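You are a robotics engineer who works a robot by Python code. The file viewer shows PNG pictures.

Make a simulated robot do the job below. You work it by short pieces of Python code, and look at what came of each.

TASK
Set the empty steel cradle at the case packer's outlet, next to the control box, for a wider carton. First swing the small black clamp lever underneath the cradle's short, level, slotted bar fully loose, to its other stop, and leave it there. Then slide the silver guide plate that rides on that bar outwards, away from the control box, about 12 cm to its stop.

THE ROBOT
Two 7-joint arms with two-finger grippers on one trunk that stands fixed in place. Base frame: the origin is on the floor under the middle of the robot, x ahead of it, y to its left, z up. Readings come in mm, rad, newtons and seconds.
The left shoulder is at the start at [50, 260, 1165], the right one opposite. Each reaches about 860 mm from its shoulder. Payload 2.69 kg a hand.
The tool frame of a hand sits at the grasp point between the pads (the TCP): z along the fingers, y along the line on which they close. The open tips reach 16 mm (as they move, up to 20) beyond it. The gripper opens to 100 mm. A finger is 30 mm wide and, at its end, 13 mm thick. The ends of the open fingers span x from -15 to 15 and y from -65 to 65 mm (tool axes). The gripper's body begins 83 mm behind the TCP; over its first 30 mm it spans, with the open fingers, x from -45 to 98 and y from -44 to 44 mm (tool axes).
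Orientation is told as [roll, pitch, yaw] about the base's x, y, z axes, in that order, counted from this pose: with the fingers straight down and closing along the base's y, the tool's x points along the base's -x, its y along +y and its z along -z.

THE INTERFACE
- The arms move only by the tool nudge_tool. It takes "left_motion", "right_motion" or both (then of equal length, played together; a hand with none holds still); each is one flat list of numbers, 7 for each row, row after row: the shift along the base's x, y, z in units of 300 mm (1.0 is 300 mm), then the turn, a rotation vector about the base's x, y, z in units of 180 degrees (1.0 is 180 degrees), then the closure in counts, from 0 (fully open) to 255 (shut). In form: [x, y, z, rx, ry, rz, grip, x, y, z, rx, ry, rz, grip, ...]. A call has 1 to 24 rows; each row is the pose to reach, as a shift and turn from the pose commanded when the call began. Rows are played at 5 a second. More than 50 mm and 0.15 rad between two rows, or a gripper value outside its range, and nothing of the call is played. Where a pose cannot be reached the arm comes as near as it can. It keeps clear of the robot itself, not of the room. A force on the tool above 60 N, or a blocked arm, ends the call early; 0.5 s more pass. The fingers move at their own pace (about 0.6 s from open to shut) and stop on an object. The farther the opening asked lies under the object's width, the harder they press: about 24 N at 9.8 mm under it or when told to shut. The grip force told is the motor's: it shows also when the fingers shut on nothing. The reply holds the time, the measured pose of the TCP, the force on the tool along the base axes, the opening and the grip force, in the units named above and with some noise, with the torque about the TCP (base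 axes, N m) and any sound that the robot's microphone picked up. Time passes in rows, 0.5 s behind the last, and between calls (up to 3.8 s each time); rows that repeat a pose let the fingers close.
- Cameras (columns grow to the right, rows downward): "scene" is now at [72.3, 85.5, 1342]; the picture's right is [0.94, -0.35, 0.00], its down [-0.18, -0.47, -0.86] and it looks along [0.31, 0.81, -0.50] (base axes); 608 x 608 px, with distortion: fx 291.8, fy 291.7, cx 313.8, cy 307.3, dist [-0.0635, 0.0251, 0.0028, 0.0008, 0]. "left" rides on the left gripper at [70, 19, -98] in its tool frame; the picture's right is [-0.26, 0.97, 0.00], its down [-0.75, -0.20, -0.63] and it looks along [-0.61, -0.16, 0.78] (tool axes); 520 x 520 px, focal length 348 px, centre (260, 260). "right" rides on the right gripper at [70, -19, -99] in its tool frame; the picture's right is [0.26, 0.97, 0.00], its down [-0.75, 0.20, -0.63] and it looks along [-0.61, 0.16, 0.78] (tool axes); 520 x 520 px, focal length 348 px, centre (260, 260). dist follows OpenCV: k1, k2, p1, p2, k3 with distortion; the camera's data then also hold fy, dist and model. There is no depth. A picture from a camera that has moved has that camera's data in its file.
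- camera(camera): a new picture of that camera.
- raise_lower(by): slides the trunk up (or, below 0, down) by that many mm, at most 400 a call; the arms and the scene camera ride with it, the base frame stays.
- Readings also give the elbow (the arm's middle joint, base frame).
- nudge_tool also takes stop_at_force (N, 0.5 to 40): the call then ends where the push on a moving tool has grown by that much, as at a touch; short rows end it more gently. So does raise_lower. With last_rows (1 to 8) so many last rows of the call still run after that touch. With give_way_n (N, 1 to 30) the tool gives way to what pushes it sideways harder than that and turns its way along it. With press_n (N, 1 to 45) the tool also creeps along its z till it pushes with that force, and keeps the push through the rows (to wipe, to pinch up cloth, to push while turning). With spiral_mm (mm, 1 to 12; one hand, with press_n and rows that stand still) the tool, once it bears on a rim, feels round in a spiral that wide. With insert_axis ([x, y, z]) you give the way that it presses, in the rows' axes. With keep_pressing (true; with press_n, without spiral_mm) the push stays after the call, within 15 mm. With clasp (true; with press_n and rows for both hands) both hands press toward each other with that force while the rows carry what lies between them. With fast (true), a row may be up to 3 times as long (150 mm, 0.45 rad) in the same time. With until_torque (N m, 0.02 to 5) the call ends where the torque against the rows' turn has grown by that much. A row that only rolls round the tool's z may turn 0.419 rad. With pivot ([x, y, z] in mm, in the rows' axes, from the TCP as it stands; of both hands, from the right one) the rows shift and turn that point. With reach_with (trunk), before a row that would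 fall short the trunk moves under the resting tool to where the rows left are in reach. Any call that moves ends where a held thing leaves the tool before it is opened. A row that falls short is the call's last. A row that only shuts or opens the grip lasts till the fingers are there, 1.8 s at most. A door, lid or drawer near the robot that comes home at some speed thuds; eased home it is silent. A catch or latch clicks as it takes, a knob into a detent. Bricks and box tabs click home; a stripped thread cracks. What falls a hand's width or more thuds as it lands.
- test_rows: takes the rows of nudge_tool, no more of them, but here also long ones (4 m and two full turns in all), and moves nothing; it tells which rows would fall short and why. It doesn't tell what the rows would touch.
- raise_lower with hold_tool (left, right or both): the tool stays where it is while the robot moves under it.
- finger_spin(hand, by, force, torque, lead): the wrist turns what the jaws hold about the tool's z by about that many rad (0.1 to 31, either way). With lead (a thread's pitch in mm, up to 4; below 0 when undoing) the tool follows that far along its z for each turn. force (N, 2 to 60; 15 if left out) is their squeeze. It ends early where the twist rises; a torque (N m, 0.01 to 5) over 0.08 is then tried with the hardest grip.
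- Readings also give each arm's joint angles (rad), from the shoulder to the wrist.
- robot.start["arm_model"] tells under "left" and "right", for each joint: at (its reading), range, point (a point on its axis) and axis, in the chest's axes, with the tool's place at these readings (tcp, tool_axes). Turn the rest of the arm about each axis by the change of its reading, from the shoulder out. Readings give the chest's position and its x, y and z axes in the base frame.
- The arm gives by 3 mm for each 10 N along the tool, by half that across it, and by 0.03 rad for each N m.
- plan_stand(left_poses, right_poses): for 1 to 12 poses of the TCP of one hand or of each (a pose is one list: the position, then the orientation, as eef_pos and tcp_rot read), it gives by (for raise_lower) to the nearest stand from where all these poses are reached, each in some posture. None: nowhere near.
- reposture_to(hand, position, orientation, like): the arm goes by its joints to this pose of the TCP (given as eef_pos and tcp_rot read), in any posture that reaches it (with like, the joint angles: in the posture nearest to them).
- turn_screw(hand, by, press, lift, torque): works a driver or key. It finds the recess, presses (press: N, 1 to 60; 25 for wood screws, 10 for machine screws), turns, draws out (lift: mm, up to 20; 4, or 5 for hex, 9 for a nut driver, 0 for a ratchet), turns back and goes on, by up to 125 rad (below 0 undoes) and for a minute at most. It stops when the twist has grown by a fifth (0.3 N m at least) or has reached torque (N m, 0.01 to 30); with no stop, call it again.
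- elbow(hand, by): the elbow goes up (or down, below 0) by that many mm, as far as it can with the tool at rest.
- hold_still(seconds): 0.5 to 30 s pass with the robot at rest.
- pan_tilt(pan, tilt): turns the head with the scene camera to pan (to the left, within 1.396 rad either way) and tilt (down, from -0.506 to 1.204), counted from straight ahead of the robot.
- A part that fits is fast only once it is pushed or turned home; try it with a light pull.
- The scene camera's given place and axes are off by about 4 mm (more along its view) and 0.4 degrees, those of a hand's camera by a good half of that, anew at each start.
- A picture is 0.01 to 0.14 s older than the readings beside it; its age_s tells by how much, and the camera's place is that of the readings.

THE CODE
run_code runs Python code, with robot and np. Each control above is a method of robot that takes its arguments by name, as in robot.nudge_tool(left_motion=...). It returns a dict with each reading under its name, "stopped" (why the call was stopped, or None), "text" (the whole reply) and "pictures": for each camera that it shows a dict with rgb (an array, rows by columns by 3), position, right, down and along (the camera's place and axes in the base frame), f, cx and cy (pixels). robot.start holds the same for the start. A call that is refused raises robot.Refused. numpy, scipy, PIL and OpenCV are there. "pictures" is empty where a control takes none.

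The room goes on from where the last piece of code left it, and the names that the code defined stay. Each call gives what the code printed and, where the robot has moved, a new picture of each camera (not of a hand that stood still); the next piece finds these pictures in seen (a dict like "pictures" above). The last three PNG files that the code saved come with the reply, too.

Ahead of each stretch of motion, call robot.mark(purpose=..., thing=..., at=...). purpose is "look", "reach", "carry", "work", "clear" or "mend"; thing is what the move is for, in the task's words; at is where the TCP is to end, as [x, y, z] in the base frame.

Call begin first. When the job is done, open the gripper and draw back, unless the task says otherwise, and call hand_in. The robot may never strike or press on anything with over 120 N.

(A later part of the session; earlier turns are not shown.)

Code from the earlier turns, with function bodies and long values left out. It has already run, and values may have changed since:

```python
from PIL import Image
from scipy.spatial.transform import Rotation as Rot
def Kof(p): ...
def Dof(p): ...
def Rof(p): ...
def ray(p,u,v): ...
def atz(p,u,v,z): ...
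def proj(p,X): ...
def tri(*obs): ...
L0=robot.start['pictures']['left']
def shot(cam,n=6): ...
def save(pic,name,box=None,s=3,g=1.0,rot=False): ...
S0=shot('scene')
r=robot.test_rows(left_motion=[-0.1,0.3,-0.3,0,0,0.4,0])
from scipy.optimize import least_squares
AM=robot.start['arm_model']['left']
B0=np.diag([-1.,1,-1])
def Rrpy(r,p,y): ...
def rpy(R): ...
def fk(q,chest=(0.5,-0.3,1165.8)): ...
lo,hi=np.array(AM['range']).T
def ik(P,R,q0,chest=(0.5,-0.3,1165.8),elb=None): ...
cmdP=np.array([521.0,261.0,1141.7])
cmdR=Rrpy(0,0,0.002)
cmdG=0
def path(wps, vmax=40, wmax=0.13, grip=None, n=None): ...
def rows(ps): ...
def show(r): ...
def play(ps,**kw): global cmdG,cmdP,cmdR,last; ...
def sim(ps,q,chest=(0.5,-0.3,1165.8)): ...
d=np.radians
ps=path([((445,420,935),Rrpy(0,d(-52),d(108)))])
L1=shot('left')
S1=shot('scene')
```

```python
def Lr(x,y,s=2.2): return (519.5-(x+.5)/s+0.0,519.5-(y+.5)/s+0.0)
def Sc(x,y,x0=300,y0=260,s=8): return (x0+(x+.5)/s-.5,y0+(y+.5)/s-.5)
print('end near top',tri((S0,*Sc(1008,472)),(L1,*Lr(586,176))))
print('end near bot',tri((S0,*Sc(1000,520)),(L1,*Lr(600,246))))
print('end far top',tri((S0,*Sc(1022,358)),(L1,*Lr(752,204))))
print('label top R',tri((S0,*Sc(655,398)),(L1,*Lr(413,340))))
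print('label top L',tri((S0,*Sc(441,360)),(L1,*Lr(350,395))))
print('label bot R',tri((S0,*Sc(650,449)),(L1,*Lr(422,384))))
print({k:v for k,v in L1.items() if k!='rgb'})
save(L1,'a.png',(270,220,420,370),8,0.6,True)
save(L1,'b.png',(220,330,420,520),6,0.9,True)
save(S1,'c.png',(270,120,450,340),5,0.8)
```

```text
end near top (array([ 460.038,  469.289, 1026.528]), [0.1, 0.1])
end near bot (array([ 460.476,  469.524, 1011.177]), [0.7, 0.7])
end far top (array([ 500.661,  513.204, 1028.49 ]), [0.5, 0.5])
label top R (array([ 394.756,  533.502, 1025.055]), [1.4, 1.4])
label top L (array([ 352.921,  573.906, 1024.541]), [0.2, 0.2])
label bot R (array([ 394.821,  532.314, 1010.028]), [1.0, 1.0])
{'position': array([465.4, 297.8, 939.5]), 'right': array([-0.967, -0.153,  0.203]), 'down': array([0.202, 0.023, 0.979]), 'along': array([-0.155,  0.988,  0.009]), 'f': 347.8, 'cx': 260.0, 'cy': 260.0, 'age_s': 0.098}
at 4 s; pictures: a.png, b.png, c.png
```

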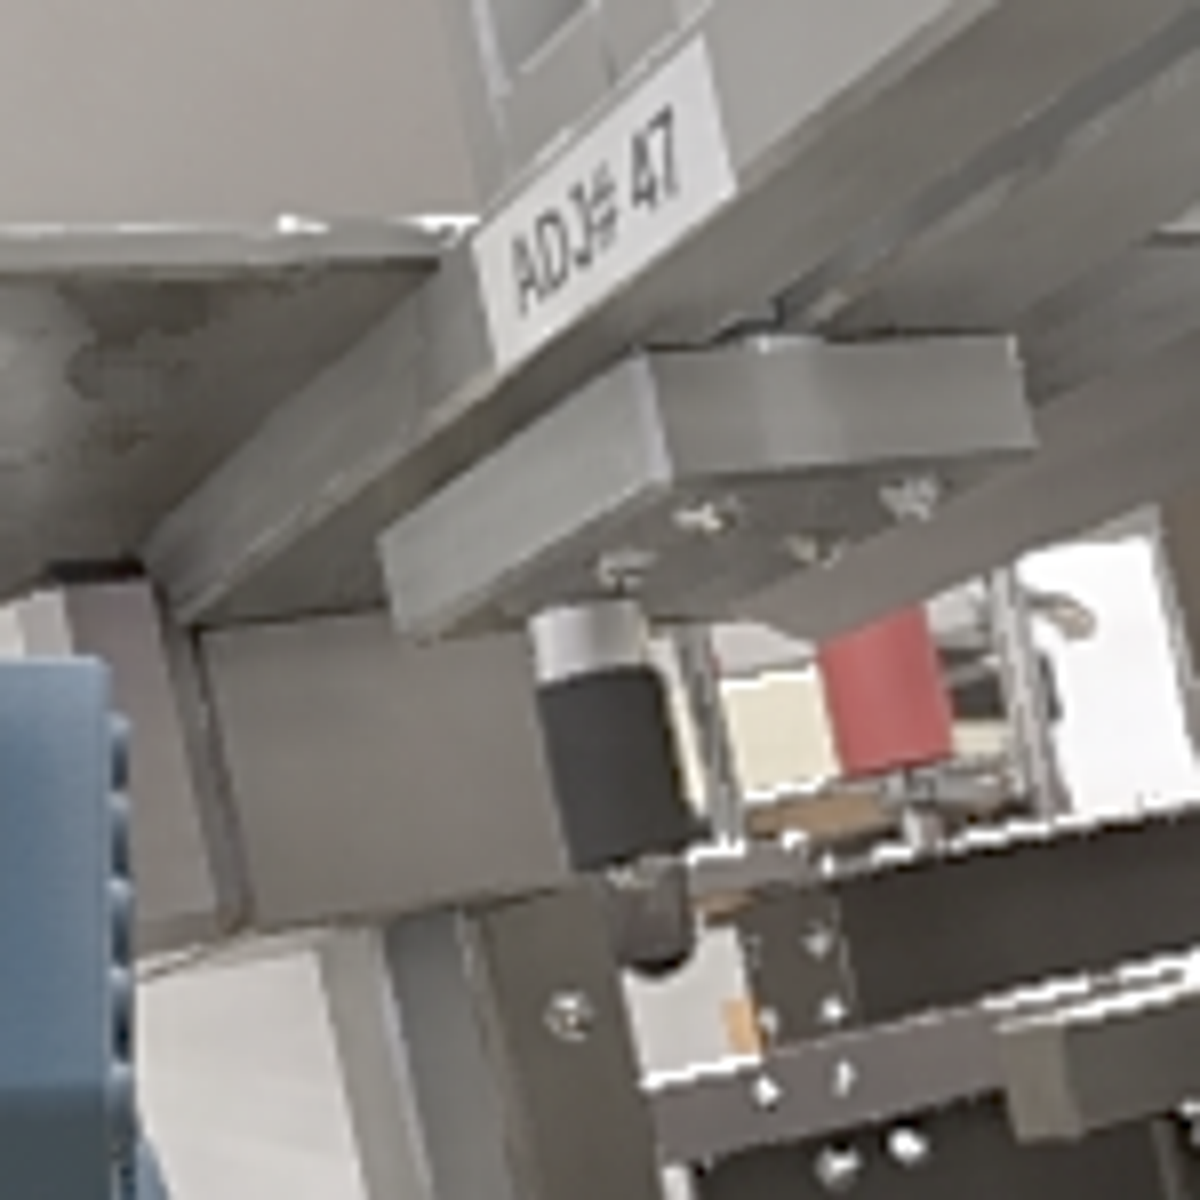

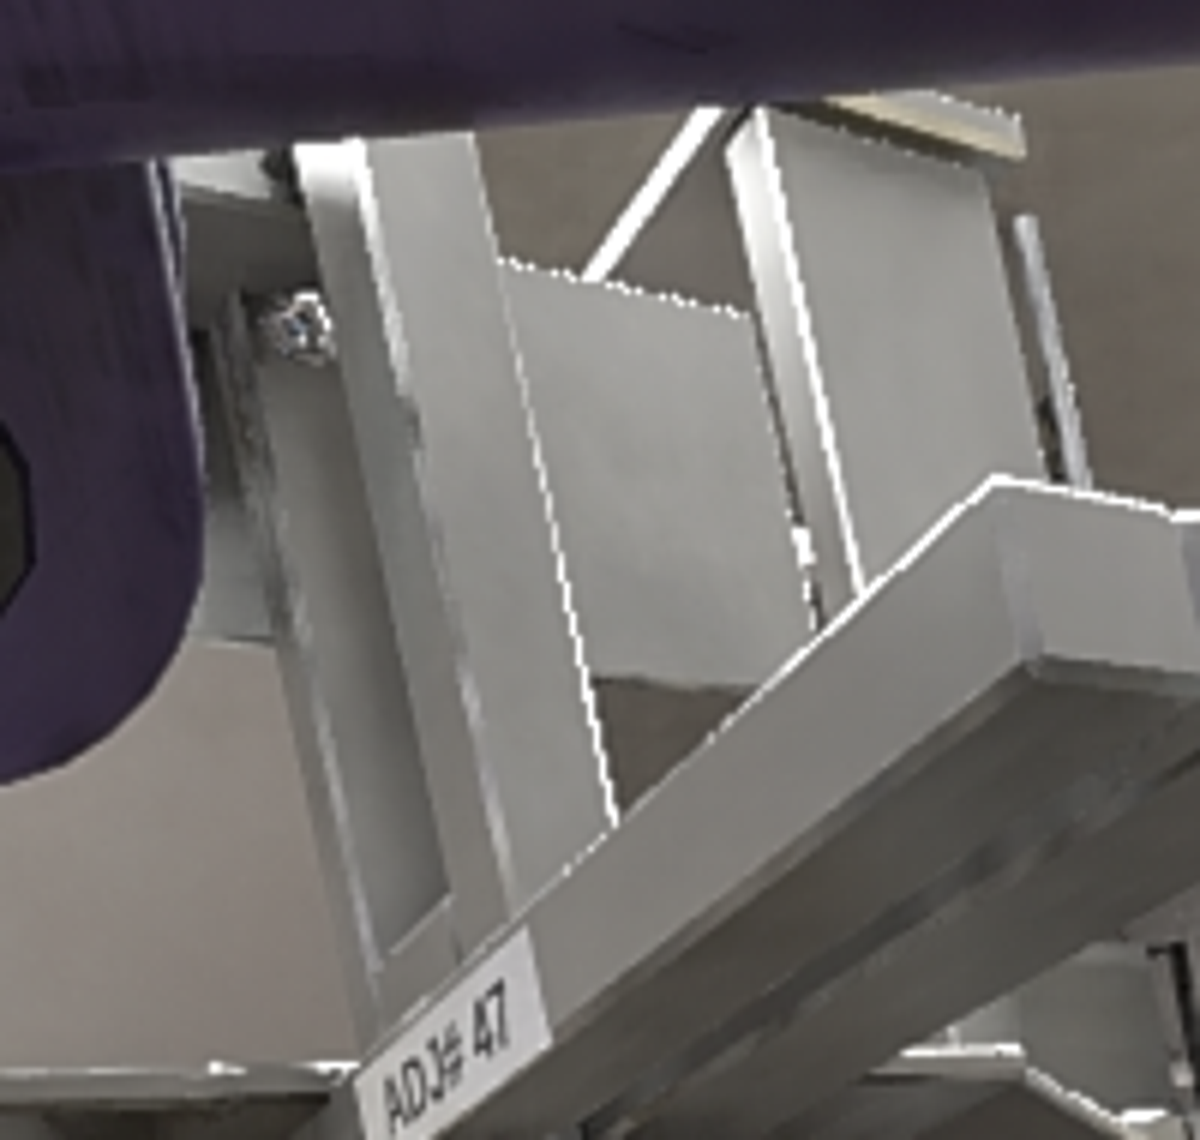

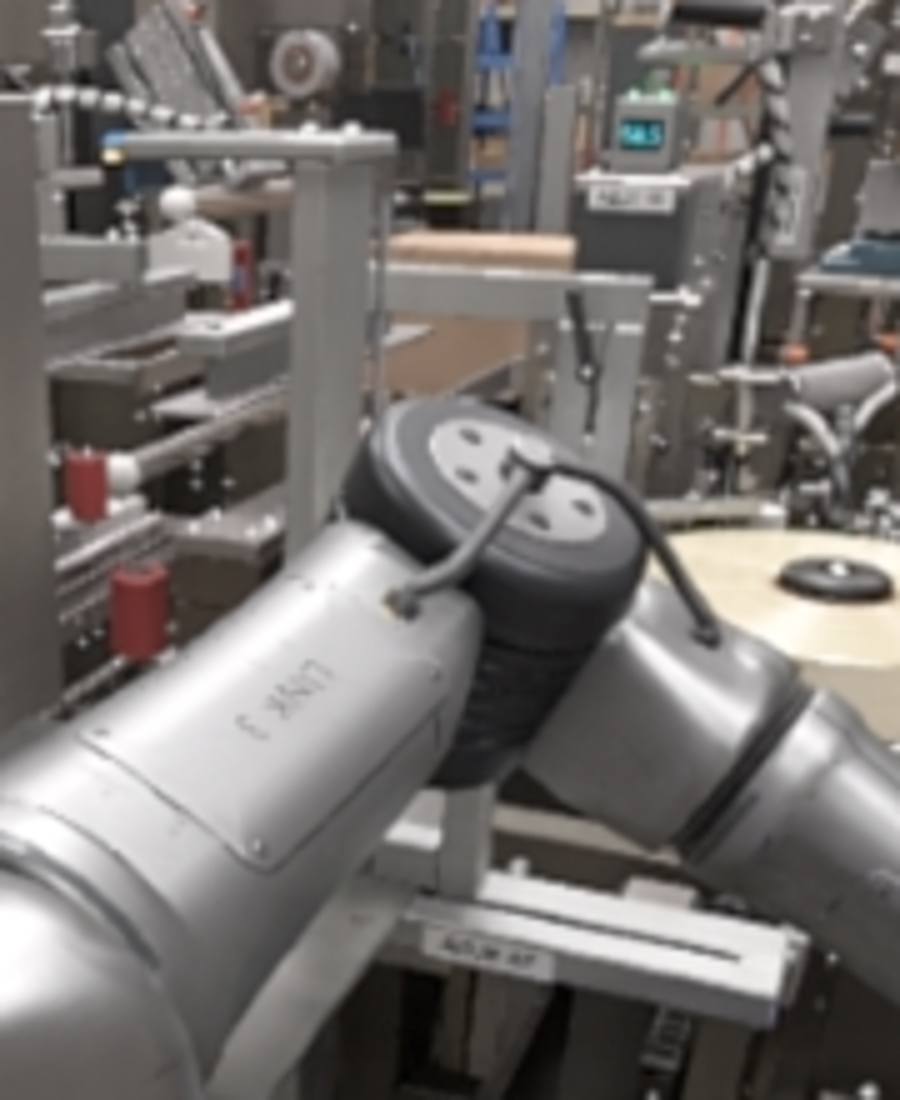

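```python
O=np.array([460.2,469.4,0]);a=d(-44.0);U=np.array([np.cos(a),np.sin(a),0]);W=np.array([-np.sin(a),np.cos(a),0]);Z=np.array([0,0,1.]);M=np.array([U,W,Z])
def m(X): return (np.array(X)-O)@M.T
def b(u,w,z): return O+u*U+w*W+z*Z
def hit(p,uv,ax,val):
    o,dd=ray(p,*uv);om=m(o);dm=M@dd;return (om+dm*(val-om[ax])/dm[ax]).round(1)
def C(box,s,rot):
    def f(x,y):
        if rot: return (box[2]-.5-(x+.5)/s,box[3]-.5-(y+.5)/s)
        return (box[0]+(x+.5)/s-.5,box[1]+(y+.5)/s-.5)
    return f
A=C((270,220,420,370),8,True);Bc=C((220,330,420,520),6,True);Cc=C((270,120,450,340),5,False)
print('cam',m(L1['position']),'scene',m(S1['position']))
print('bar near bottom far-left',hit(L1,A(180,622),1,0),hit(L1,A(180,622),2,1010.5))
print('floor edge',hit(L1,A(440,258),1,0),hit(L1,A(478,218),1,0))
for n,xy in dict(c1=(640,350),c2=(1013,335),c3=(380,537)).items(): print(n,hit(L1,A(*xy),2,1010),hit(L1,A(*xy),2,1005),hit(L1,A(*xy),2,1000))
for n,xy in dict(hubtop=(585,610),hubmid=(597,678),hubbot=(632,865),tip=(655,950),slot=(790,310),c1b=(668,480)).items(): print(n,hit(L1,A(*xy),1,30))
print('upright foot (scene)',[hit(S0,Sc(*xy),2,1026.5) for xy in [(465,312),(528,318),(547,270),(948,408)]])
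print('upright L1',[hit(L1,Bc(*xy),1,w) for xy,w in [((510,910),10),((460,950),10),((615,820),50),((380,965),10),((445,895),10),((360,1020),10)]])
print('tall post top',tri((S1,*Cc(340,165)),(L1,*Bc(760,108))),tri((S1,*Cc(395,138)),(L1,*Bc(1020,120))),tri((S1,*Cc(385,200)),(L1,*Bc(1025,215))))
for u in(-160,-190,-220):
    print('plate',[hit(L1,Bc(*xy),0,u) for xy in [(750,315),(500,262),(185,190),(760,688),(592,678),(200,642)]])
q=np.array(last['left_joint angles']);print(m(fk(q,last['chest position'])[2]))
```

```text
cam [ 122.944 -119.826  939.5  ] scene [ -11.179 -547.26  1343.1  ]
bar near bottom far-left [-271.1   -0.  1008.5] [-282.7    3.5 1010.5]
floor edge [-158.2    0.  1024.9] [-146.6    0.  1025.5]
c1 [-143.4   13.4 1010. ] [-124.5    4.  1005. ] [-105.6   -5.5 1000. ]
c2 [-144.5   61.  1010. ] [-125.5   48.2 1005. ] [-106.6   35.3 1000. ]
c3 [-231.1   15.2 1010. ] [-206.     5.6 1005. ] [-180.9   -4.  1000. ]
hubtop [-206.2   30.   993.5]
hubmid [-206.8   30.   984.8]
hubbot [-207.8   30.   960.6]
tip [-206.2   30.   949.4]
slot [-139.7   30.  1012.6]
c1b [-176.2   30.  1002.9]
upright foot (scene) [array([-150.4,   26.8, 1026.5]), array([-133.1,   30.5, 1026.5]), array([-135.4,   61.4, 1026.5]), array([ -17.8,   26.5, 1026.5])]
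upright L1 [array([-113.9,   10. , 1034.8]), array([-129.7,   10. , 1035.4]), array([-148.6,   50. , 1063.6]), array([-154.9,   10. , 1042.6]), array([-130.7,   10. , 1043.4]), array([-165.4,   10. , 1038. ])]
tall post top (array([ 411.938,  822.028, 1317.225]), [3.4, 3.4]) (array([ 473.646,  879.588, 1330.216]), [0.4, 0.4]) (array([ 468.486,  875.002, 1300.412]), [1.2, 1.2])
plate [array([-160. ,  105.1, 1161.7]), array([-160. ,   57.2, 1160.4]), array([-160. ,    6.9, 1160. ]), array([-160. ,   90.8, 1093.7]), array([-160. ,   58.3, 1092.2]), array([-160. ,   -4.7, 1091.2])]
plate [array([-190. ,  128.9, 1185.2]), array([-190. ,   76. , 1183.9]), array([-190. ,   20.3, 1183.4]), array([-190. ,  113.1, 1110. ]), array([-190. ,   77.2, 1108.4]), array([-190. ,    7.5, 1107.3])]
plate [array([-220. ,  152.8, 1208.8]), array([-220. ,   94.7, 1207.3]), array([-220. ,   33.7, 1206.8]), array([-220. ,  135.4, 1126.4]), array([-220. ,   96.1, 1124.6]), array([-220. ,   19.7, 1123.4])]
[[ -99.874 -487.083 1166.5  ]
 [-147.528 -437.737 1166.5  ]
 [-143.418 -339.809 1180.297]
 [-115.956 -110.768 1203.744]
 [ -22.189 -101.252 1159.104]
 [ 170.686 -122.808 1060.606]
 [ 132.148 -102.438 1027.067]]
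at 4 s; pictures: none, as the robot has not moved
```

```python
print('posts floor',[(atz(L0,u,v,5).round(),m(atz(L0,u,v,5)).round()) for u,v in [(239,158),(278,178),(298,146),(322,126),(345,118)]])
print('posts floor S',[(atz(S0,u,v,5).round(),m(atz(S0,u,v,5)).round()) for u,v in [(458,500),(472,517),(495,535),(545,553)]])
ch=np.array([0.5,-0.3,1165.8])
def Rm(az,el,roll=0):
    # tool z at azimuth az (machine axes), elevation el; roll 0 = camera under the hand
    return Rrpy(0,d(-90-el),d(az)+a)@Rot.from_euler('z',d(roll)).as_matrix()
def simm(ps,q,chest=ch):
    q=np.array(q)
    for P,R,g in ps:
        q,e=ik(P,R,q,chest);pts=fk(q,chest)[2];print(m(P).round(),'q',q.round(2),'elb',m(pts[3]).round(),'wr',m(pts[5]).round(),round(e,1))
    return q
print(m(cmdP))
ps=path([(b(125,-70,935),Rm(152,-30))]);q1=simm(ps,last['left_joint angles'])
for tgt in [(b(-40,-75,900),Rm(150,-5)),(b(0,-80,900),Rm(150,-5))]:
  for s in [[0.2,0,0,1.6,-1.5,1.8,0],[0.2,0,0,1.6,1.5,-1.8,2.8]]:
    q2,e=ik(*tgt,np.array(s),ch,b(-80,-400,850));print('target',q2.round(2),e)
    if s[4]<0:
      for f in np.linspace(0,1,9):
        P,R,pts=fk(q1+f*(q2-q1),ch);print('  ',m(P).round(),'elb',m(pts[3]).round(),'wr',m(pts[5]).round(),(M@R[:,2]).round(2))
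```

```text
posts floor [(array([931.,  71.,   5.]), array([615.,  41.,   5.])), (array([1046.,  192.,    5.]), array([614., 208.,   5.])), (array([942., 290.,   5.]), array([471., 206.,   5.])), (array([894., 385.,   5.]), array([371., 240.,   5.])), (array([887., 465.,   5.]), array([310., 294.,   5.]))]
posts floor S [(array([882., 465.,   5.]), array([307., 290.,   5.])), (array([887., 392.,   5.]), array([361., 241.,   5.])), (array([923., 311.,   5.]), array([443., 207.,   5.])), (array([1050.,  203.,    5.]), array([610., 218.,   5.]))]
[ 23.382 -46.094 935.   ]
[ 35. -49. 935.] q [ 1.75  0.72 -2.16  1.68 -1.78  1.97 -0.35] elb [-107. -110. 1202.] wr [ 179. -125. 1059.] 0.0
[ 57. -54. 935.] q [ 1.73  0.64 -2.14  1.61 -1.76  2.   -0.34] elb [ -80. -114. 1199.] wr [ 205. -133. 1054.] 0.0
[ 91. -62. 935.] q [ 1.72  0.5  -2.17  1.49 -1.71  2.01 -0.34] elb [ -38. -126. 1199.] wr [ 244. -143. 1046.] 0.0
[114. -67. 935.] q [ 1.72  0.41 -2.21  1.41 -1.66  2.01 -0.36] elb [  -9. -138. 1200.] wr [ 269. -150. 1040.] 0.0
[125. -70. 935.] q [ 1.72  0.36 -2.23  1.36 -1.64  2.01 -0.37] elb [   5. -145. 1199.] wr [ 282. -153. 1038.] 0.0
target [ 1.71  0.52 -2.57  1.72 -1.73  2.01 -0.1 ] 23.428195154031727
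   [125. -70. 935.] elb [   5. -145. 1199.] wr [ 282. -153. 1038.] [-0.76  0.41 -0.5 ]
   [106. -68. 928.] elb [  -1. -142. 1198.] wr [ 267. -154. 1022.] [-0.78  0.42 -0.46]
   [ 87. -67. 921.] elb [  -7. -138. 1197.] wr [ 251. -155. 1007.] [-0.8   0.43 -0.42]
   [ 67. -66. 915.] elb [ -14. -135. 1195.] wr [ 234. -157.  993.] [-0.81  0.44 -0.38]
   [ 47. -66. 909.] elb [ -20. -132. 1194.] wr [ 216. -159.  979.] [-0.82  0.46 -0.34]
   [ 27. -66. 904.] elb [ -27. -129. 1193.] wr [ 197. -161.  966.] [-0.83  0.46 -0.3 ]
   [  6. -68. 899.] elb [ -33. -127. 1192.] wr [ 178. -164.  954.] [-0.84  0.47 -0.26]
   [-15. -70. 895.] elb [ -40. -124. 1190.] wr [ 158. -168.  942.] [-0.85  0.48 -0.23]
   [-36. -73. 892.] elb [ -47. -122. 1189.] wr [ 138. -172.  932.] [-0.85  0.49 -0.19]
target [ 1.71  0.52 -2.57  1.71  1.4  -2.01  3.  ] 24.364308389176106
target [ 1.7   0.4  -2.57  1.63 -1.66  2.01 -0.12] 19.15225954699366
   [125. -70. 935.] elb [   5. -145. 1199.] wr [ 282. -153. 1038.] [-0.76  0.41 -0.5 ]
   [111. -71. 928.] elb [   3. -144. 1198.] wr [ 271. -157. 1022.] [-0.78  0.42 -0.46]
   [ 97. -71. 921.] elb [   2. -143. 1197.] wr [ 260. -160. 1008.] [-0.8   0.43 -0.42]
   [ 82. -72. 915.] elb [  -0. -142. 1195.] wr [ 248. -164.  993.] [-0.81  0.45 -0.38]
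   [ 66. -73. 910.] elb [  -2. -141. 1194.] wr [ 235. -167.  979.] [-0.82  0.46 -0.34]
   [ 51. -74. 905.] elb [  -4. -140. 1193.] wr [ 221. -170.  966.] [-0.83  0.47 -0.3 ]
   [ 35. -76. 901.] elb [  -6. -139. 1191.] wr [ 207. -174.  954.] [-0.84  0.48 -0.26]
   [ 18. -77. 897.] elb [  -8. -138. 1190.] wr [ 192. -177.  942.] [-0.85  0.49 -0.22]
   [  2. -79. 895.] elb [ -10. -137. 1189.] wr [ 176. -180.  931.] [-0.85  0.5  -0.18]
target [ 1.7   0.4  -2.57  1.62  1.48 -2.01  3.  ] 19.317287302742045
at 4 s; pictures: none, as the robot has not moved
```

```python
rng=np.random.default_rng(0)
def allik(P,R,chest=ch,n=60):
    out=[]
    for _ in range(n):
        q0=rng.uniform(lo,hi);q,e=ik(P,R,q0,chest)
        if e<1: out.append(q)
    out.sort(key=lambda q:(q[5]>0,fk(q,chest)[2][3][2]));return out
for tgt in [(b(-40,-75,900),Rm(150,-5)),(b(-235,30,950),Rm(135,35))]:
    print('--')
    for q in allik(*tgt): print(q.round(2),m(fk(q,ch)[2][3]).round())
```

```text
--
[ 0.16 -0.1   0.05  1.7  -1.66 -1.8   1.29] [ -75. -406.  845.]
[ 0.17  0.1  -0.13  1.7  -1.48 -2.01  1.29] [-116. -360.  846.]
[ 0.17  0.1  -0.13  1.7  -1.48 -2.01  1.29] [-116. -360.  846.]
[ 0.23 -0.4   0.35  1.7  -1.92 -1.49  1.36] [  -1. -463.  872.]
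[ 0.23 -0.4   0.35  1.7  -1.92 -1.49  1.36] [  -1. -463.  872.]
[ 0.23 -0.4   0.35  1.7  -1.92 -1.49  1.36] [  -1. -463.  872.]
[ 0.23 -0.4   0.35  1.7  -1.92 -1.49  1.36] [  -1. -463.  872.]
[ 0.17  0.03 -0.07  1.7   1.6   1.93 -1.85] [-102. -377.  844.]
[ 0.16 -0.09  0.04  1.7   1.49  1.81 -1.85] [ -76. -405.  845.]
[ 0.17  0.1  -0.13  1.7   1.66  2.01 -1.85] [-116. -360.  846.]
[ 0.17  0.1  -0.13  1.7   1.66  2.01 -1.85] [-116. -360.  846.]
[ 0.17  0.1  -0.13  1.7   1.66  2.01 -1.85] [-116. -360.  846.]
[ 0.23 -0.4   0.35  1.7   1.22  1.49 -1.78] [  -1. -463.  872.]
[ 0.23 -0.4   0.35  1.7   1.22  1.49 -1.78] [  -1. -463.  872.]
[ 0.23 -0.4   0.35  1.7   1.22  1.49 -1.78] [  -1. -463.  872.]
[ 0.23 -0.4   0.35  1.7   1.22  1.49 -1.78] [  -1. -463.  872.]
[ 0.23 -0.4   0.35  1.7   1.22  1.49 -1.78] [  -1. -463.  872.]
[ 0.23 -0.4   0.35  1.7   1.22  1.49 -1.78] [  -1. -463.  872.]
--
[-0.09  0.16  0.54  1.6  -2.05 -1.14  1.85] [-201. -398.  842.]
[-0.12  0.22  0.48  1.6  -1.98 -1.2   1.82] [-219. -392.  846.]
[-0.23  0.49  0.22  1.6  -1.67 -1.49  1.74] [-293. -352.  880.]
[ 0.56 -0.29  1.43  1.6   2.86 -0.8   2.75] [  27. -369.  894.]
[ 0.56 -0.29  1.43  1.6   2.86 -0.8   2.75] [  27. -369.  894.]
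[ 0.56 -0.29  1.43  1.6   2.86 -0.8   2.75] [  27. -369.  894.]
[-0.25  0.6   0.13  1.6  -1.57 -1.6   1.74] [-313. -334.  897.]
[-0.26  0.68  0.05  1.6  -1.49 -1.68  1.74] [-326. -318.  913.]
[-0.26  0.73 -0.01  1.6  -1.43 -1.74  1.75] [-333. -307.  923.]
[ 0.77 -0.29  1.69  1.6   2.5  -0.89  3.  ] [  63. -335.  933.]
[ 0.77 -0.29  1.69  1.6   2.5  -0.89  3.  ] [  63. -335.  933.]
[-0.19  1.   -0.33  1.6  -1.15 -2.01  1.83] [-350. -250.  981.]
[-0.19  1.   -0.33  1.6  -1.15 -2.01  1.83] [-350. -250.  981.]
[-0.19  1.   -0.33  1.6  -1.15 -2.01  1.83] [-350. -250.  981.]
[-0.19  1.   -0.33  1.6  -1.15 -2.01  1.83] [-350. -250.  981.]
[-0.19  1.   -0.33  1.6  -1.15 -2.01  1.83] [-350. -250.  981.]
[ 1.13 -0.16  2.16  1.6   1.98 -1.2  -3.  ] [  86. -257. 1016.]
[ 1.41  0.13  2.57  1.6   1.58 -1.59 -2.92] [  44. -177. 1096.]
[ 1.41  0.13  2.57  1.6   1.58 -1.59 -2.92] [  44. -177. 1096.]
[-0.04  0.09  0.62  1.6   0.98  1.06 -1.24] [-175. -404.  838.]
[ 0.1  -0.07  0.83  1.6   0.67  0.9  -1.06] [-108. -409.  839.]
[-0.1   0.19  0.51  1.6   1.12  1.17 -1.31] [-209. -395.  843.]
[ 0.28 -0.2   1.07  1.6   0.29  0.8  -0.8 ] [ -45. -400.  854.]
[ 0.28 -0.2   1.08  1.6   0.28  0.8  -0.79] [ -43. -400.  855.]
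[ 0.3  -0.21  1.11  1.6   0.24  0.79 -0.76] [ -37. -399.  857.]
[ 0.31 -0.21  1.11  1.6   0.23  0.79 -0.76] [ -36. -398.  857.]
[ 0.48 -0.27  1.34  1.6  -0.14  0.78 -0.49] [  11. -379.  882.]
[-0.24  0.55  0.17  1.6   1.52  1.55 -1.4 ] [-304. -343.  889.]
[ 0.54 -0.28  1.41  1.6  -0.24  0.79 -0.41] [  23. -372.  891.]
[ 0.56 -0.29  1.43  1.6  -0.28  0.8  -0.39] [  27. -369.  894.]
[-0.24  0.58  0.14  1.6   1.56  1.59 -1.4 ] [-311. -336.  895.]
[ 0.64 -0.29  1.54  1.6  -0.43  0.83 -0.28] [  43. -356.  909.]
[ 0.65 -0.29  1.55  1.6  -0.45  0.83 -0.27] [  45. -355.  910.]
[ 0.85 -0.28  1.79  1.6  -0.77  0.94 -0.06] [  72. -320.  949.]
[ 0.93 -0.25  1.9   1.6  -0.89  1.    0.01] [  80. -304.  967.]
[ 0.99 -0.23  1.98  1.6  -0.97  1.06  0.05] [  84. -291.  981.]
[-0.19  1.   -0.33  1.6   1.99  2.01 -1.31] [-350. -249.  981.]
[-0.19  1.   -0.33  1.6   1.99  2.01 -1.31] [-350. -249.  981.]
[-0.19  1.   -0.33  1.6   1.99  2.01 -1.31] [-350. -249.  981.]
[-0.19  1.   -0.33  1.6   1.99  2.01 -1.31] [-350. -249.  981.]
[ 1.02 -0.22  2.01  1.6  -1.01  1.08  0.07] [  85. -284.  988.]
[ 1.41  0.13  2.57  1.6  -1.57  1.59  0.22] [  44. -176. 1096.]
at 4 s; pictures: none, as the robot has not moved
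```

```python
ps=path([(b(125,-70,930),Rm(146,-36))]);q1=simm(ps,last['left_joint angles'])
print(robot.test_rows(left_motion=rows(ps))['text'])
for tgt in [(b(-20,-70,900),Rm(146,-5)),(b(20,-70,900),Rm(146,-10))]:
    q2,e=ik(*tgt,np.array([0.16,-0.15,0.04,1.7,1.49,1.81,-1.85]),ch,b(-30,-400,850));print('target',q2.round(2),e)
    for f in np.linspace(0,1,11):
        P,R,pts=fk(q1+f*(q2-q1),ch);print('  ',m(P).round(),'elb',m(pts[3]).round(),'wr',m(pts[5]).round(),(M@R[:,2]).round(2),(M@R[:,0]).round(2))
```

```text
[ 35. -49. 934.] q [ 1.76  0.73 -2.15  1.69 -1.79  1.96 -0.36] elb [-110. -109. 1203.] wr [ 177. -126. 1060.] 0.0
[ 57. -54. 933.] q [ 1.74  0.66 -2.14  1.65 -1.78  1.97 -0.36] elb [ -88. -112. 1201.] wr [ 198. -136. 1058.] 0.0
[ 91. -62. 932.] q [ 1.71  0.56 -2.12  1.57 -1.77  1.97 -0.37] elb [ -55. -120. 1197.] wr [ 231. -149. 1054.] 0.0
[114. -67. 931.] q [ 1.7   0.5  -2.11  1.51 -1.77  1.98 -0.39] elb [ -34. -127. 1194.] wr [ 252. -158. 1052.] 0.0
[125. -70. 930.] q [ 1.69  0.46 -2.11  1.48 -1.77  1.98 -0.4 ] elb [ -24. -131. 1192.] wr [ 263. -163. 1051.] 0.0
every row is in reach
target [ 0.18 -0.18  0.09  1.69  1.42  1.68 -1.84] 0.11350136062066907
   [125. -70. 930.] elb [ -24. -131. 1192.] wr [ 263. -163. 1051.] [-0.67  0.45 -0.59] [ 0.49 -0.33 -0.81]
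   [ 156. -201.  892.] elb [  -2. -140. 1150.] wr [ 290. -222. 1046.] [-0.65  0.1  -0.75] [ 0.45 -0.75 -0.49]
   [ 174. -330.  906.] elb [  14. -154. 1106.] wr [ 307. -271. 1051.] [-0.65 -0.29 -0.7 ] [ 0.38 -0.92  0.03]
   [ 181. -428.  970.] elb [  24. -173. 1062.] wr [ 316. -305. 1062.] [-0.66 -0.6  -0.45] [ 0.31 -0.76  0.57]
   [ 181. -472. 1063.] elb [  28. -198. 1019.] wr [ 318. -320. 1076.] [-0.67 -0.74 -0.06] [ 0.25 -0.3   0.92]
   [ 175. -450. 1155.] elb [  26. -226.  979.] wr [ 315. -317. 1085.] [-0.68 -0.65  0.34] [0.2  0.29 0.94]
   [ 164. -372. 1212.] elb [  19. -259.  942.] wr [ 304. -297. 1083.] [-0.68 -0.36  0.63] [0.14 0.78 0.6 ]
   [ 142. -263. 1213.] elb [   7. -296.  910.] wr [ 285. -267. 1066.] [-0.7   0.02  0.72] [0.08 1.   0.05]
   [ 105. -157. 1150.] elb [ -10. -336.  883.] wr [ 255. -232. 1031.] [-0.73  0.36  0.58] [ 0.02  0.86 -0.51]
   [  50.  -86. 1037.] elb [ -30. -379.  863.] wr [ 210. -202.  980.] [-0.78  0.56  0.28] [ 0.01  0.46 -0.89]
   [-20. -70. 900.] elb [ -52. -424.  850.] wr [ 149. -184.  918.] [-0.83  0.56 -0.09] [ 0.07 -0.05 -1.  ]
target [ 0.27 -0.17  0.02  1.61  1.51  1.8  -1.85] 0.002788351291694534
   [125. -70. 930.] elb [ -24. -131. 1192.] wr [ 263. -163. 1051.] [-0.67  0.45 -0.59] [ 0.49 -0.33 -0.81]
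   [ 155. -197.  895.] elb [  -2. -140. 1153.] wr [ 290. -218. 1048.] [-0.66  0.1  -0.74] [ 0.45 -0.74 -0.5 ]
   [ 172. -322.  911.] elb [  14. -153. 1112.] wr [ 309. -264. 1053.] [-0.67 -0.28 -0.69] [ 0.39 -0.92  0.01]
   [ 180. -417.  974.] elb [  25. -171. 1070.] wr [ 319. -297. 1064.] [-0.68 -0.59 -0.44] [ 0.32 -0.78  0.54]
   [ 180. -459. 1065.] elb [  30. -193. 1030.] wr [ 324. -313. 1077.] [-0.7  -0.71 -0.06] [ 0.26 -0.33  0.91]
   [ 176. -439. 1154.] elb [  30. -219.  991.] wr [ 322. -312. 1086.] [-0.71 -0.62  0.33] [0.21 0.26 0.94]
   [ 167. -365. 1210.] elb [  25. -250.  955.] wr [ 315. -296. 1086.] [-0.72 -0.34  0.61] [0.16 0.77 0.62]
   [ 150. -260. 1211.] elb [  16. -283.  923.] wr [ 300. -268. 1072.] [-0.73  0.04  0.68] [0.11 0.99 0.06]
   [ 120. -157. 1150.] elb [   3. -320.  896.] wr [ 275. -235. 1042.] [-0.76  0.38  0.53] [ 0.08  0.86 -0.51]
   [  76.  -87. 1038.] elb [ -14. -360.  874.] wr [ 238. -204.  995.] [-0.79  0.57  0.21] [ 0.08  0.43 -0.9 ]
   [ 20. -70. 900.] elb [ -34. -402.  858.] wr [ 187. -183.  936.] [-0.82  0.55 -0.17] [ 0.14 -0.1  -0.98]
at 4 s; pictures: scene
```

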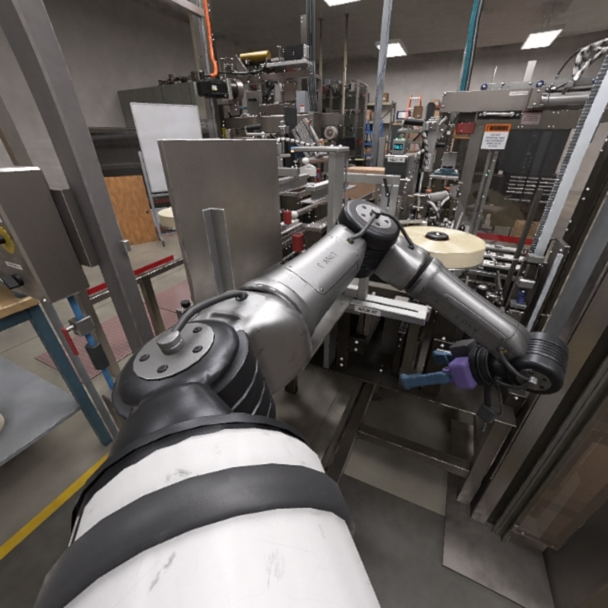

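```python
sh=m(ch+[50,260,0])
def circle(Pm,R,sh=sh):
    z=M@R[:,2];wr=np.array(Pm)-205*z;ax=wr-sh;D=np.linalg.norm(ax);ax/=D
    l1,l2=330.6,320.6;x=(D*D+l1*l1-l2*l2)/2/D;r=np.sqrt(l1*l1-x*x)
    up=Z-ax*ax[2];up/=np.linalg.norm(up);lf=np.cross(up,ax)
    print('wr',wr.round(),'D',round(D))
    for t in range(30,211,20):
        e=sh+ax*x+r*(np.cos(d(t))*up+np.sin(d(t))*lf);f=(wr-e)/l2
        print('  ',t,e.round(),'bend',round(np.arccos(f@z),2))
for Pm,az,el in [((205,-5,945),105,-20),((215,-25,945),100,-20)]:
    circle(Pm,Rm(az,el))
    ps=path([(b(*Pm),Rm(az,el))]);q1=simm(ps,last['left_joint angles'])
```

```text
wr [ 255. -191. 1015.] D 496
   30 [  51. -191. 1263.] bend 1.46
   50 [  10. -150. 1218.] bend 1.66
   70 [ -26. -129. 1157.] bend 1.81
   90 [ -51. -129. 1088.] bend 1.91
   110 [ -63. -152. 1020.] bend 1.93
   130 [ -61. -193.  959.] bend 1.87
   150 [ -44. -248.  914.] bend 1.74
   170 [ -15. -311.  890.] bend 1.57
   190 [  23. -374.  890.] bend 1.36
   210 [  65. -429.  914.] bend 1.13
[ 32. -44. 935.] q [ 1.77  0.74 -2.17  1.7  -1.82  1.96 -0.38] elb [-113. -109. 1204.] wr [ 173. -127. 1059.] 0.0
[ 49. -40. 936.] q [ 1.76  0.69 -2.18  1.69 -1.86  1.95 -0.41] elb [ -97. -111. 1206.] wr [ 185. -137. 1056.] 0.0
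[ 75. -34. 938.] q [ 1.76  0.62 -2.2   1.66 -1.93  1.93 -0.47] elb [ -74. -116. 1207.] wr [ 202. -150. 1049.] 0.0
[101. -28. 939.] q [ 1.76  0.55 -2.22  1.64 -2.    1.9  -0.53] elb [ -54. -122. 1209.] wr [ 217. -162. 1043.] 0.0
[127. -23. 941.] q [ 1.76  0.49 -2.25  1.61 -2.07  1.87 -0.59] elb [ -36. -128. 1210.] wr [ 229. -173. 1036.] 0.0
[153. -17. 942.] q [ 1.76  0.44 -2.28  1.59 -2.14  1.82 -0.64] elb [ -20. -135. 1211.] wr [ 239. -181. 1029.] 0.0
[179. -11. 944.] q [ 1.76  0.39 -2.31  1.56 -2.21  1.77 -0.7 ] elb [  -6. -141. 1212.] wr [ 248. -187. 1022.] 0.0
[196.  -7. 945.] q [ 1.76  0.36 -2.33  1.54 -2.26  1.73 -0.74] elb [   2. -145. 1213.] wr [ 253. -190. 1017.] 0.0
[205.  -5. 945.] q [ 1.76  0.35 -2.34  1.54 -2.28  1.71 -0.75] elb [   6. -147. 1213.] wr [ 255. -191. 1015.] 0.0
wr [ 248. -215. 1015.] D 479
   30 [  54. -196. 1270.] bend 1.45
   50 [  12. -153. 1223.] bend 1.65
   70 [ -25. -129. 1160.] bend 1.8
   90 [ -52. -129. 1088.] bend 1.9
   110 [ -66. -152. 1017.] bend 1.92
   130 [ -66. -196.  954.] bend 1.85
   150 [ -51. -255.  907.] bend 1.72
   170 [ -23. -322.  882.] bend 1.54
   190 [  14. -389.  882.] bend 1.33
   210 [  56. -448.  907.] bend 1.09
[ 31. -45. 935.] q [ 1.77  0.74 -2.17  1.71 -1.82  1.96 -0.37] elb [-114. -109. 1204.] wr [ 172. -128. 1060.] 0.0
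[ 47. -43. 936.] q [ 1.77  0.69 -2.18  1.7  -1.86  1.95 -0.4 ] elb [ -99. -111. 1206.] wr [ 183. -139. 1056.] 0.0
[ 71. -41. 938.] q [ 1.76  0.63 -2.19  1.69 -1.92  1.93 -0.45] elb [ -79. -115. 1208.] wr [ 198. -155. 1051.] 0.0
[ 95. -38. 939.] q [ 1.77  0.57 -2.21  1.68 -1.98  1.91 -0.49] elb [ -60. -120. 1209.] wr [ 211. -170. 1045.] 0.0
[119. -36. 940.] q [ 1.77  0.52 -2.24  1.67 -2.04  1.88 -0.54] elb [ -43. -126. 1211.] wr [ 222. -183. 1039.] 0.0
[143. -33. 941.] q [ 1.77  0.46 -2.26  1.66 -2.11  1.85 -0.59] elb [ -28. -132. 1213.] wr [ 231. -194. 1033.] 0.0
[167. -30. 942.] q [ 1.77  0.42 -2.29  1.64 -2.18  1.81 -0.64] elb [ -14. -138. 1215.] wr [ 238. -203. 1027.] 0.0
[191. -28. 944.] q [ 1.78  0.38 -2.32  1.63 -2.25  1.76 -0.69] elb [  -2. -144. 1216.] wr [ 244. -210. 1021.] 0.0
[207. -26. 945.] q [ 1.78  0.35 -2.34  1.62 -2.29  1.73 -0.72] elb [   5. -148. 1217.] wr [ 247. -213. 1017.] 0.0
[215. -25. 945.] q [ 1.78  0.34 -2.35  1.61 -2.32  1.71 -0.74] elb [   9. -149. 1217.] wr [ 248. -215. 1015.] 0.0
at 4 s; pictures: none, as the robot has not moved
```

```python
T=b(250,-10,945);circle(m(T),Rm(100,-20))
robot.mark(purpose="mend",thing="upper arm off the cradle's guide plate",at=T.round().tolist())
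ps=path([(T,Rm(100,-20))]);print(robot.test_rows(left_motion=rows(ps))['text'])
play(ps);print(m(last['left_elbow']))
L2=shot('left');S2=shot('scene')
save(L2,'a.png',None,2.2,0.7,True);save(S2,'b.png',(200,130,440,370),5,0.8)
```

```text
wr [ 283. -200. 1015.] D 515
   30 [  69. -203. 1254.] bend 1.42
   50 [  32. -163. 1211.] bend 1.6
   70 [   0. -141. 1154.] bend 1.74
   90 [ -23. -140. 1089.] bend 1.82
   110 [ -35. -160. 1023.] bend 1.84
   130 [ -33. -199.  966.] bend 1.79
   150 [ -19. -251.  924.] bend 1.67
   170 [   6. -312.  901.] bend 1.51
   190 [  39. -373.  901.] bend 1.32
   210 [  76. -426.  924.] bend 1.1
every row is in reach
t: 6.5
left_eef_pos: [632.0, 286.3, 946.1]
left_tcp_rot: [0.007, -1.223, 0.97]
left_wrist_force: [0.1, 0.1, -0.2]
left_moment: [0.01, -0.03, -0.01]
left_finger_gap: 100.3
left_grip_force: 0.1
left_joint angles: [1.738, 0.269, -2.318, 1.442, -2.306, 1.658, -0.82]
left_elbow: [367.0, 331.7, 1208.6]
left joints allow a turn about the tool's z of: [2.269, -4.189]
the left upper arm leant on something, up to 8 N
trunk travel left (down, up): [-223.0, 99.0]
chest position: [0.2, -0.9, 1167.7]
chest axes: [[1.0, 0.0, 0.0], [0.0, 1.0, 0.0001], [0.0, -0.0001, 1.0]]
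head pan, tilt: [1.21, 0.527]
[  28.612 -163.795 1208.6  ]
at 6 s; pictures: scene, left, a.png, b.png
```

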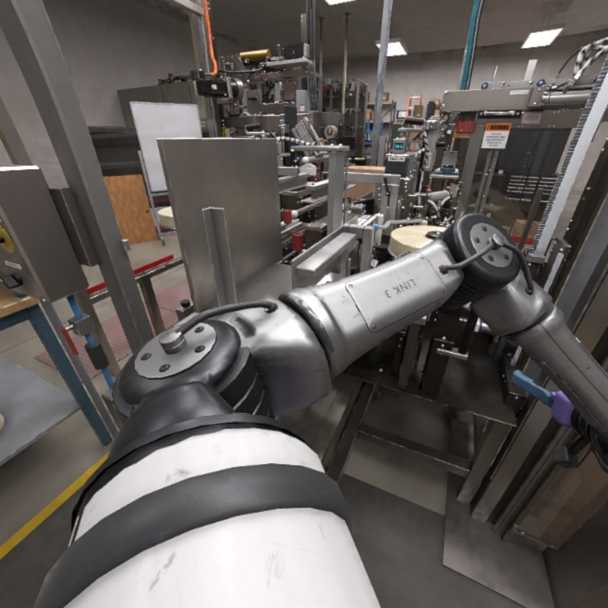

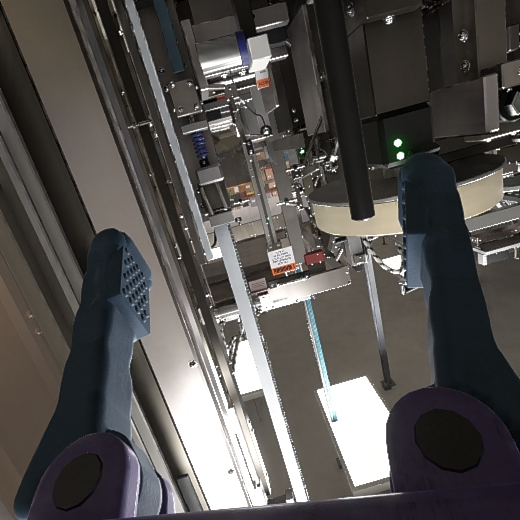

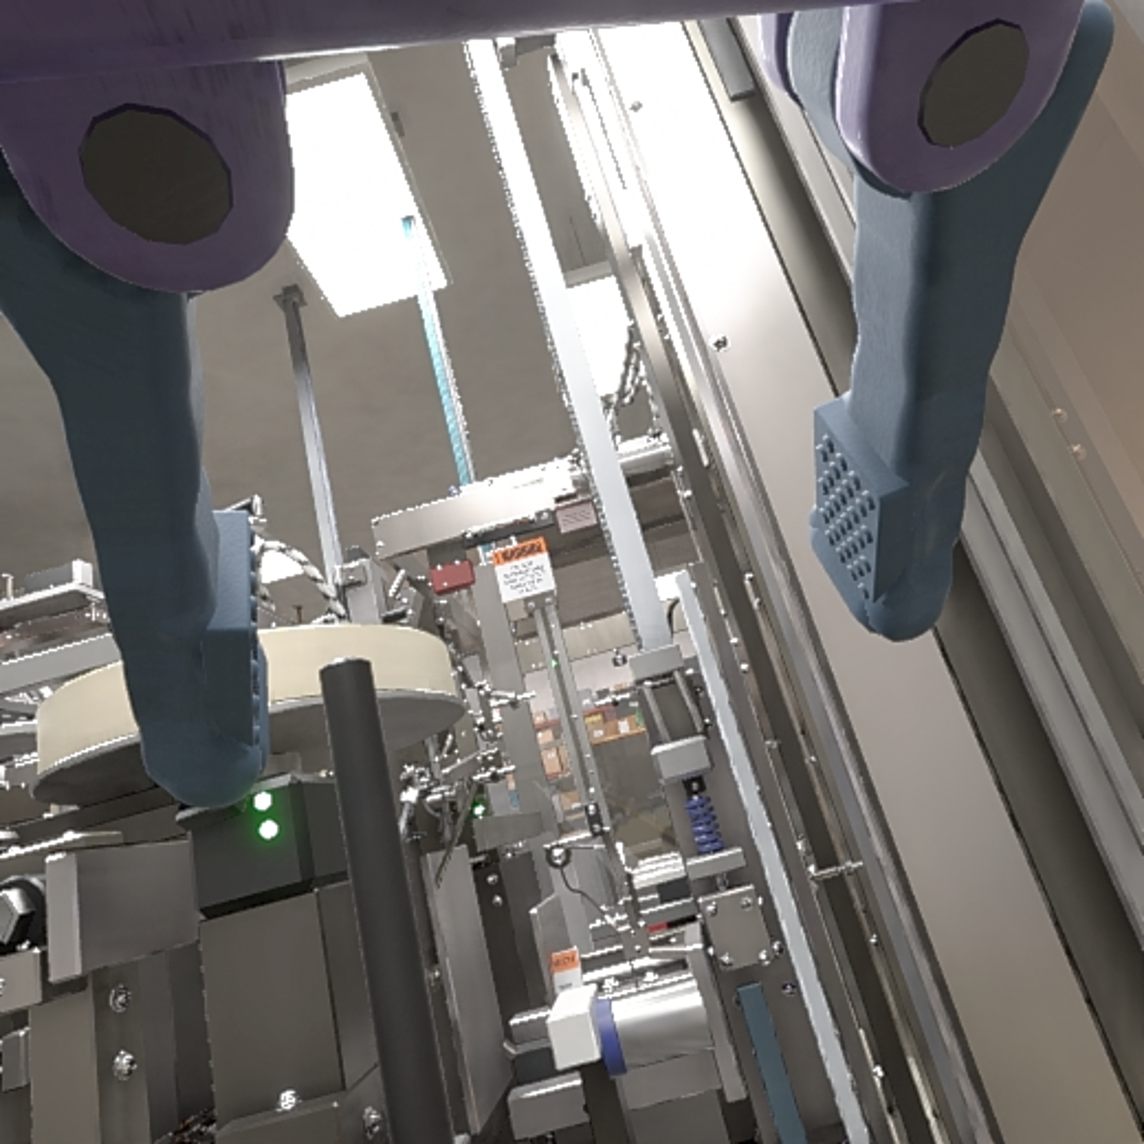

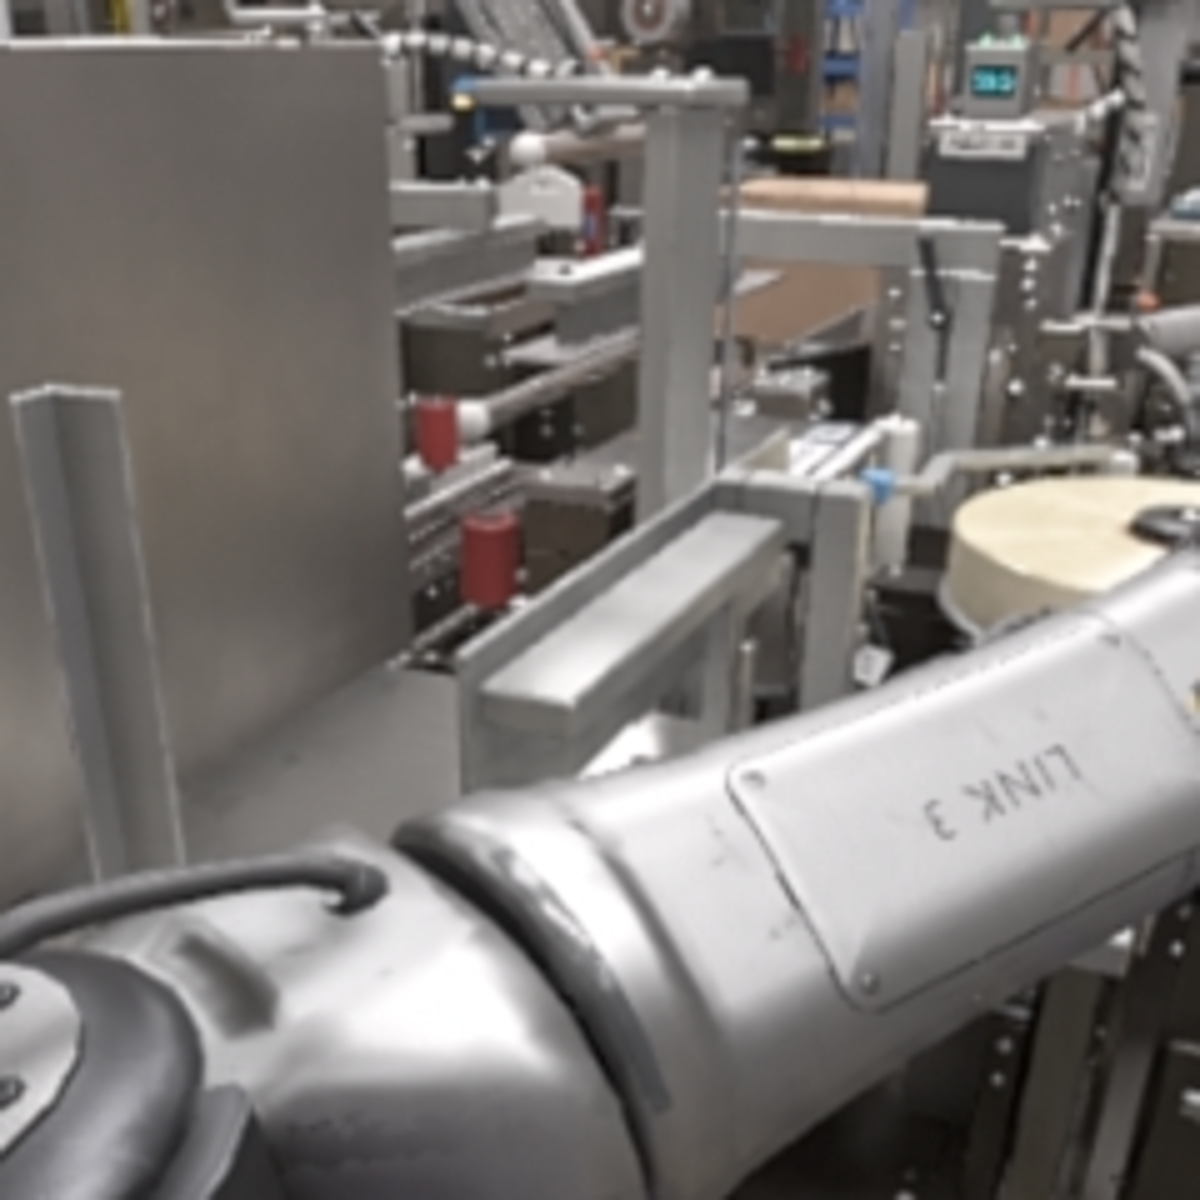

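```python
D2=C((200,130,440,370),5,False)
print('plate far top',tri((S2,*D2(718,478)),(L1,*Bc(750,315))))
for z in (1160,1170):
    print(z,[hit(S2,D2(*xy),2,z) for xy in [(460,655),(718,478)]])
for z in (1145,1155):
    print(z,[hit(S2,D2(*xy),2,z) for xy in [(483,690),(572,710),(780,522),(715,512)]])
print('upright top',[hit(S2,D2(*xy),1,w) for xy,w in [((815,488),25),((862,495),25),((868,482),55),((725,480),25)]])
print('floor',[hit(S2,D2(*xy),2,1026) for xy in [(410,660),(185,800)]], hit(S0,(302,370),2,1026),hit(S0,(352,296),2,1026))
save(S2,'b.png',(270,210,390,310),10,0.9)
```

```text
plate far top (array([ 397.249,  701.556, 1176.174]), [19.4, 19.4])
1160 [array([-234.1, -126.1, 1160. ]), array([-227.3,  136. , 1160. ])]
1170 [array([-222. , -149.1, 1170. ]), array([-215.5,   98.7, 1170. ])]
1145 [array([-229.4, -118.8, 1145. ]), array([-193.6, -122.8, 1145. ]), array([-191.9,  125.6, 1145. ]), array([-225.9,  129.4, 1145. ])]
1155 [array([-218.4, -140.4, 1155. ]), array([-184.4, -144.2, 1155. ]), array([-182.8,   91.6, 1155. ]), array([-215.1,   95.3, 1155. ])]
upright top [array([-151.6,   25. , 1190.1]), array([-132.5,   25. , 1189.4]), array([-136.9,   55. , 1187. ]), array([-189.2,   25. , 1189.3])]
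floor [array([-420.5,  162.8, 1026. ]), array([-432.2,  -41.9, 1026. ])] [-166.2 -235.  1026. ] [-166.1   34.5 1026. ]
at 6 s; pictures: b.png
```

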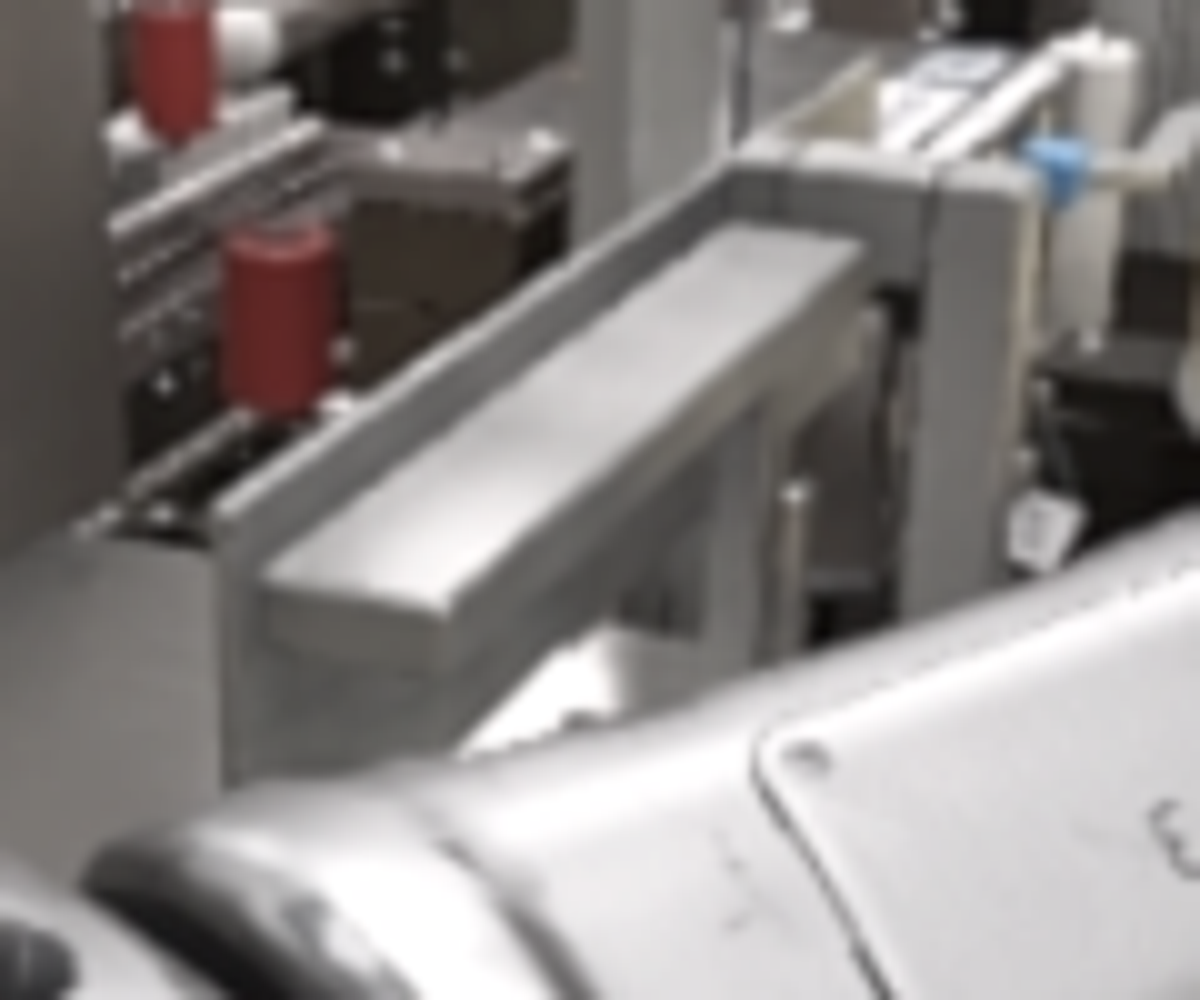

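```python
robot.mark(purpose="reach",thing="small black clamp lever",at=T.round().tolist())
last=robot.elbow(hand='left',by=-303);show(last);print(last['text'][-400:]);print(m(last['left_elbow']))
S3=shot('scene');save(S3,'b.png',(230,200,450,420),5,0.8)
```

```text
stopped None
t 8.0
left_eef_pos [632.2, 288.7, 946.6]
left_tcp_rot [0.002, -1.223, 0.976]
left_wrist_force [0.5, -0.9, 0.2]
left_moment [-0.01, -0.02, -0.03]
left_finger_gap 100.3
left_grip_force 0.0
left_joint angles [1.347, 0.445, -1.689, 1.443, -2.854, 1.885, -1.182]
left_elbow [350.4, 384.3, 1096.3]
left hand out of reach, approached as far as the arm can row 1
chest position [-0.9, -1.4, 1166.1]
orce: [0.3, -0.5, -0.1]
right_moment: [-0.04, 0.0, 0.0]
right_finger_gap: 100.0
right_grip_force: 0.1
right_joint angles: [2.367, 0.077, -1.449, 1.136, 2.278, -2.011, 1.276]
right_elbow: [277.8, -265.7, 1404.3]
trunk travel left (down, up): [-223.0, 99.0]
chest position: [-0.9, -1.4, 1166.1]
chest axes: [[1.0, 0.0, 0.0001], [0.0, 1.0, 0.0001], [-0.0001, -0.0001, 1.0]]
head pan, tilt: [1.21, 0.527]
[ -19.868 -137.489 1096.3  ]
at 8 s; pictures: scene, b.png
```

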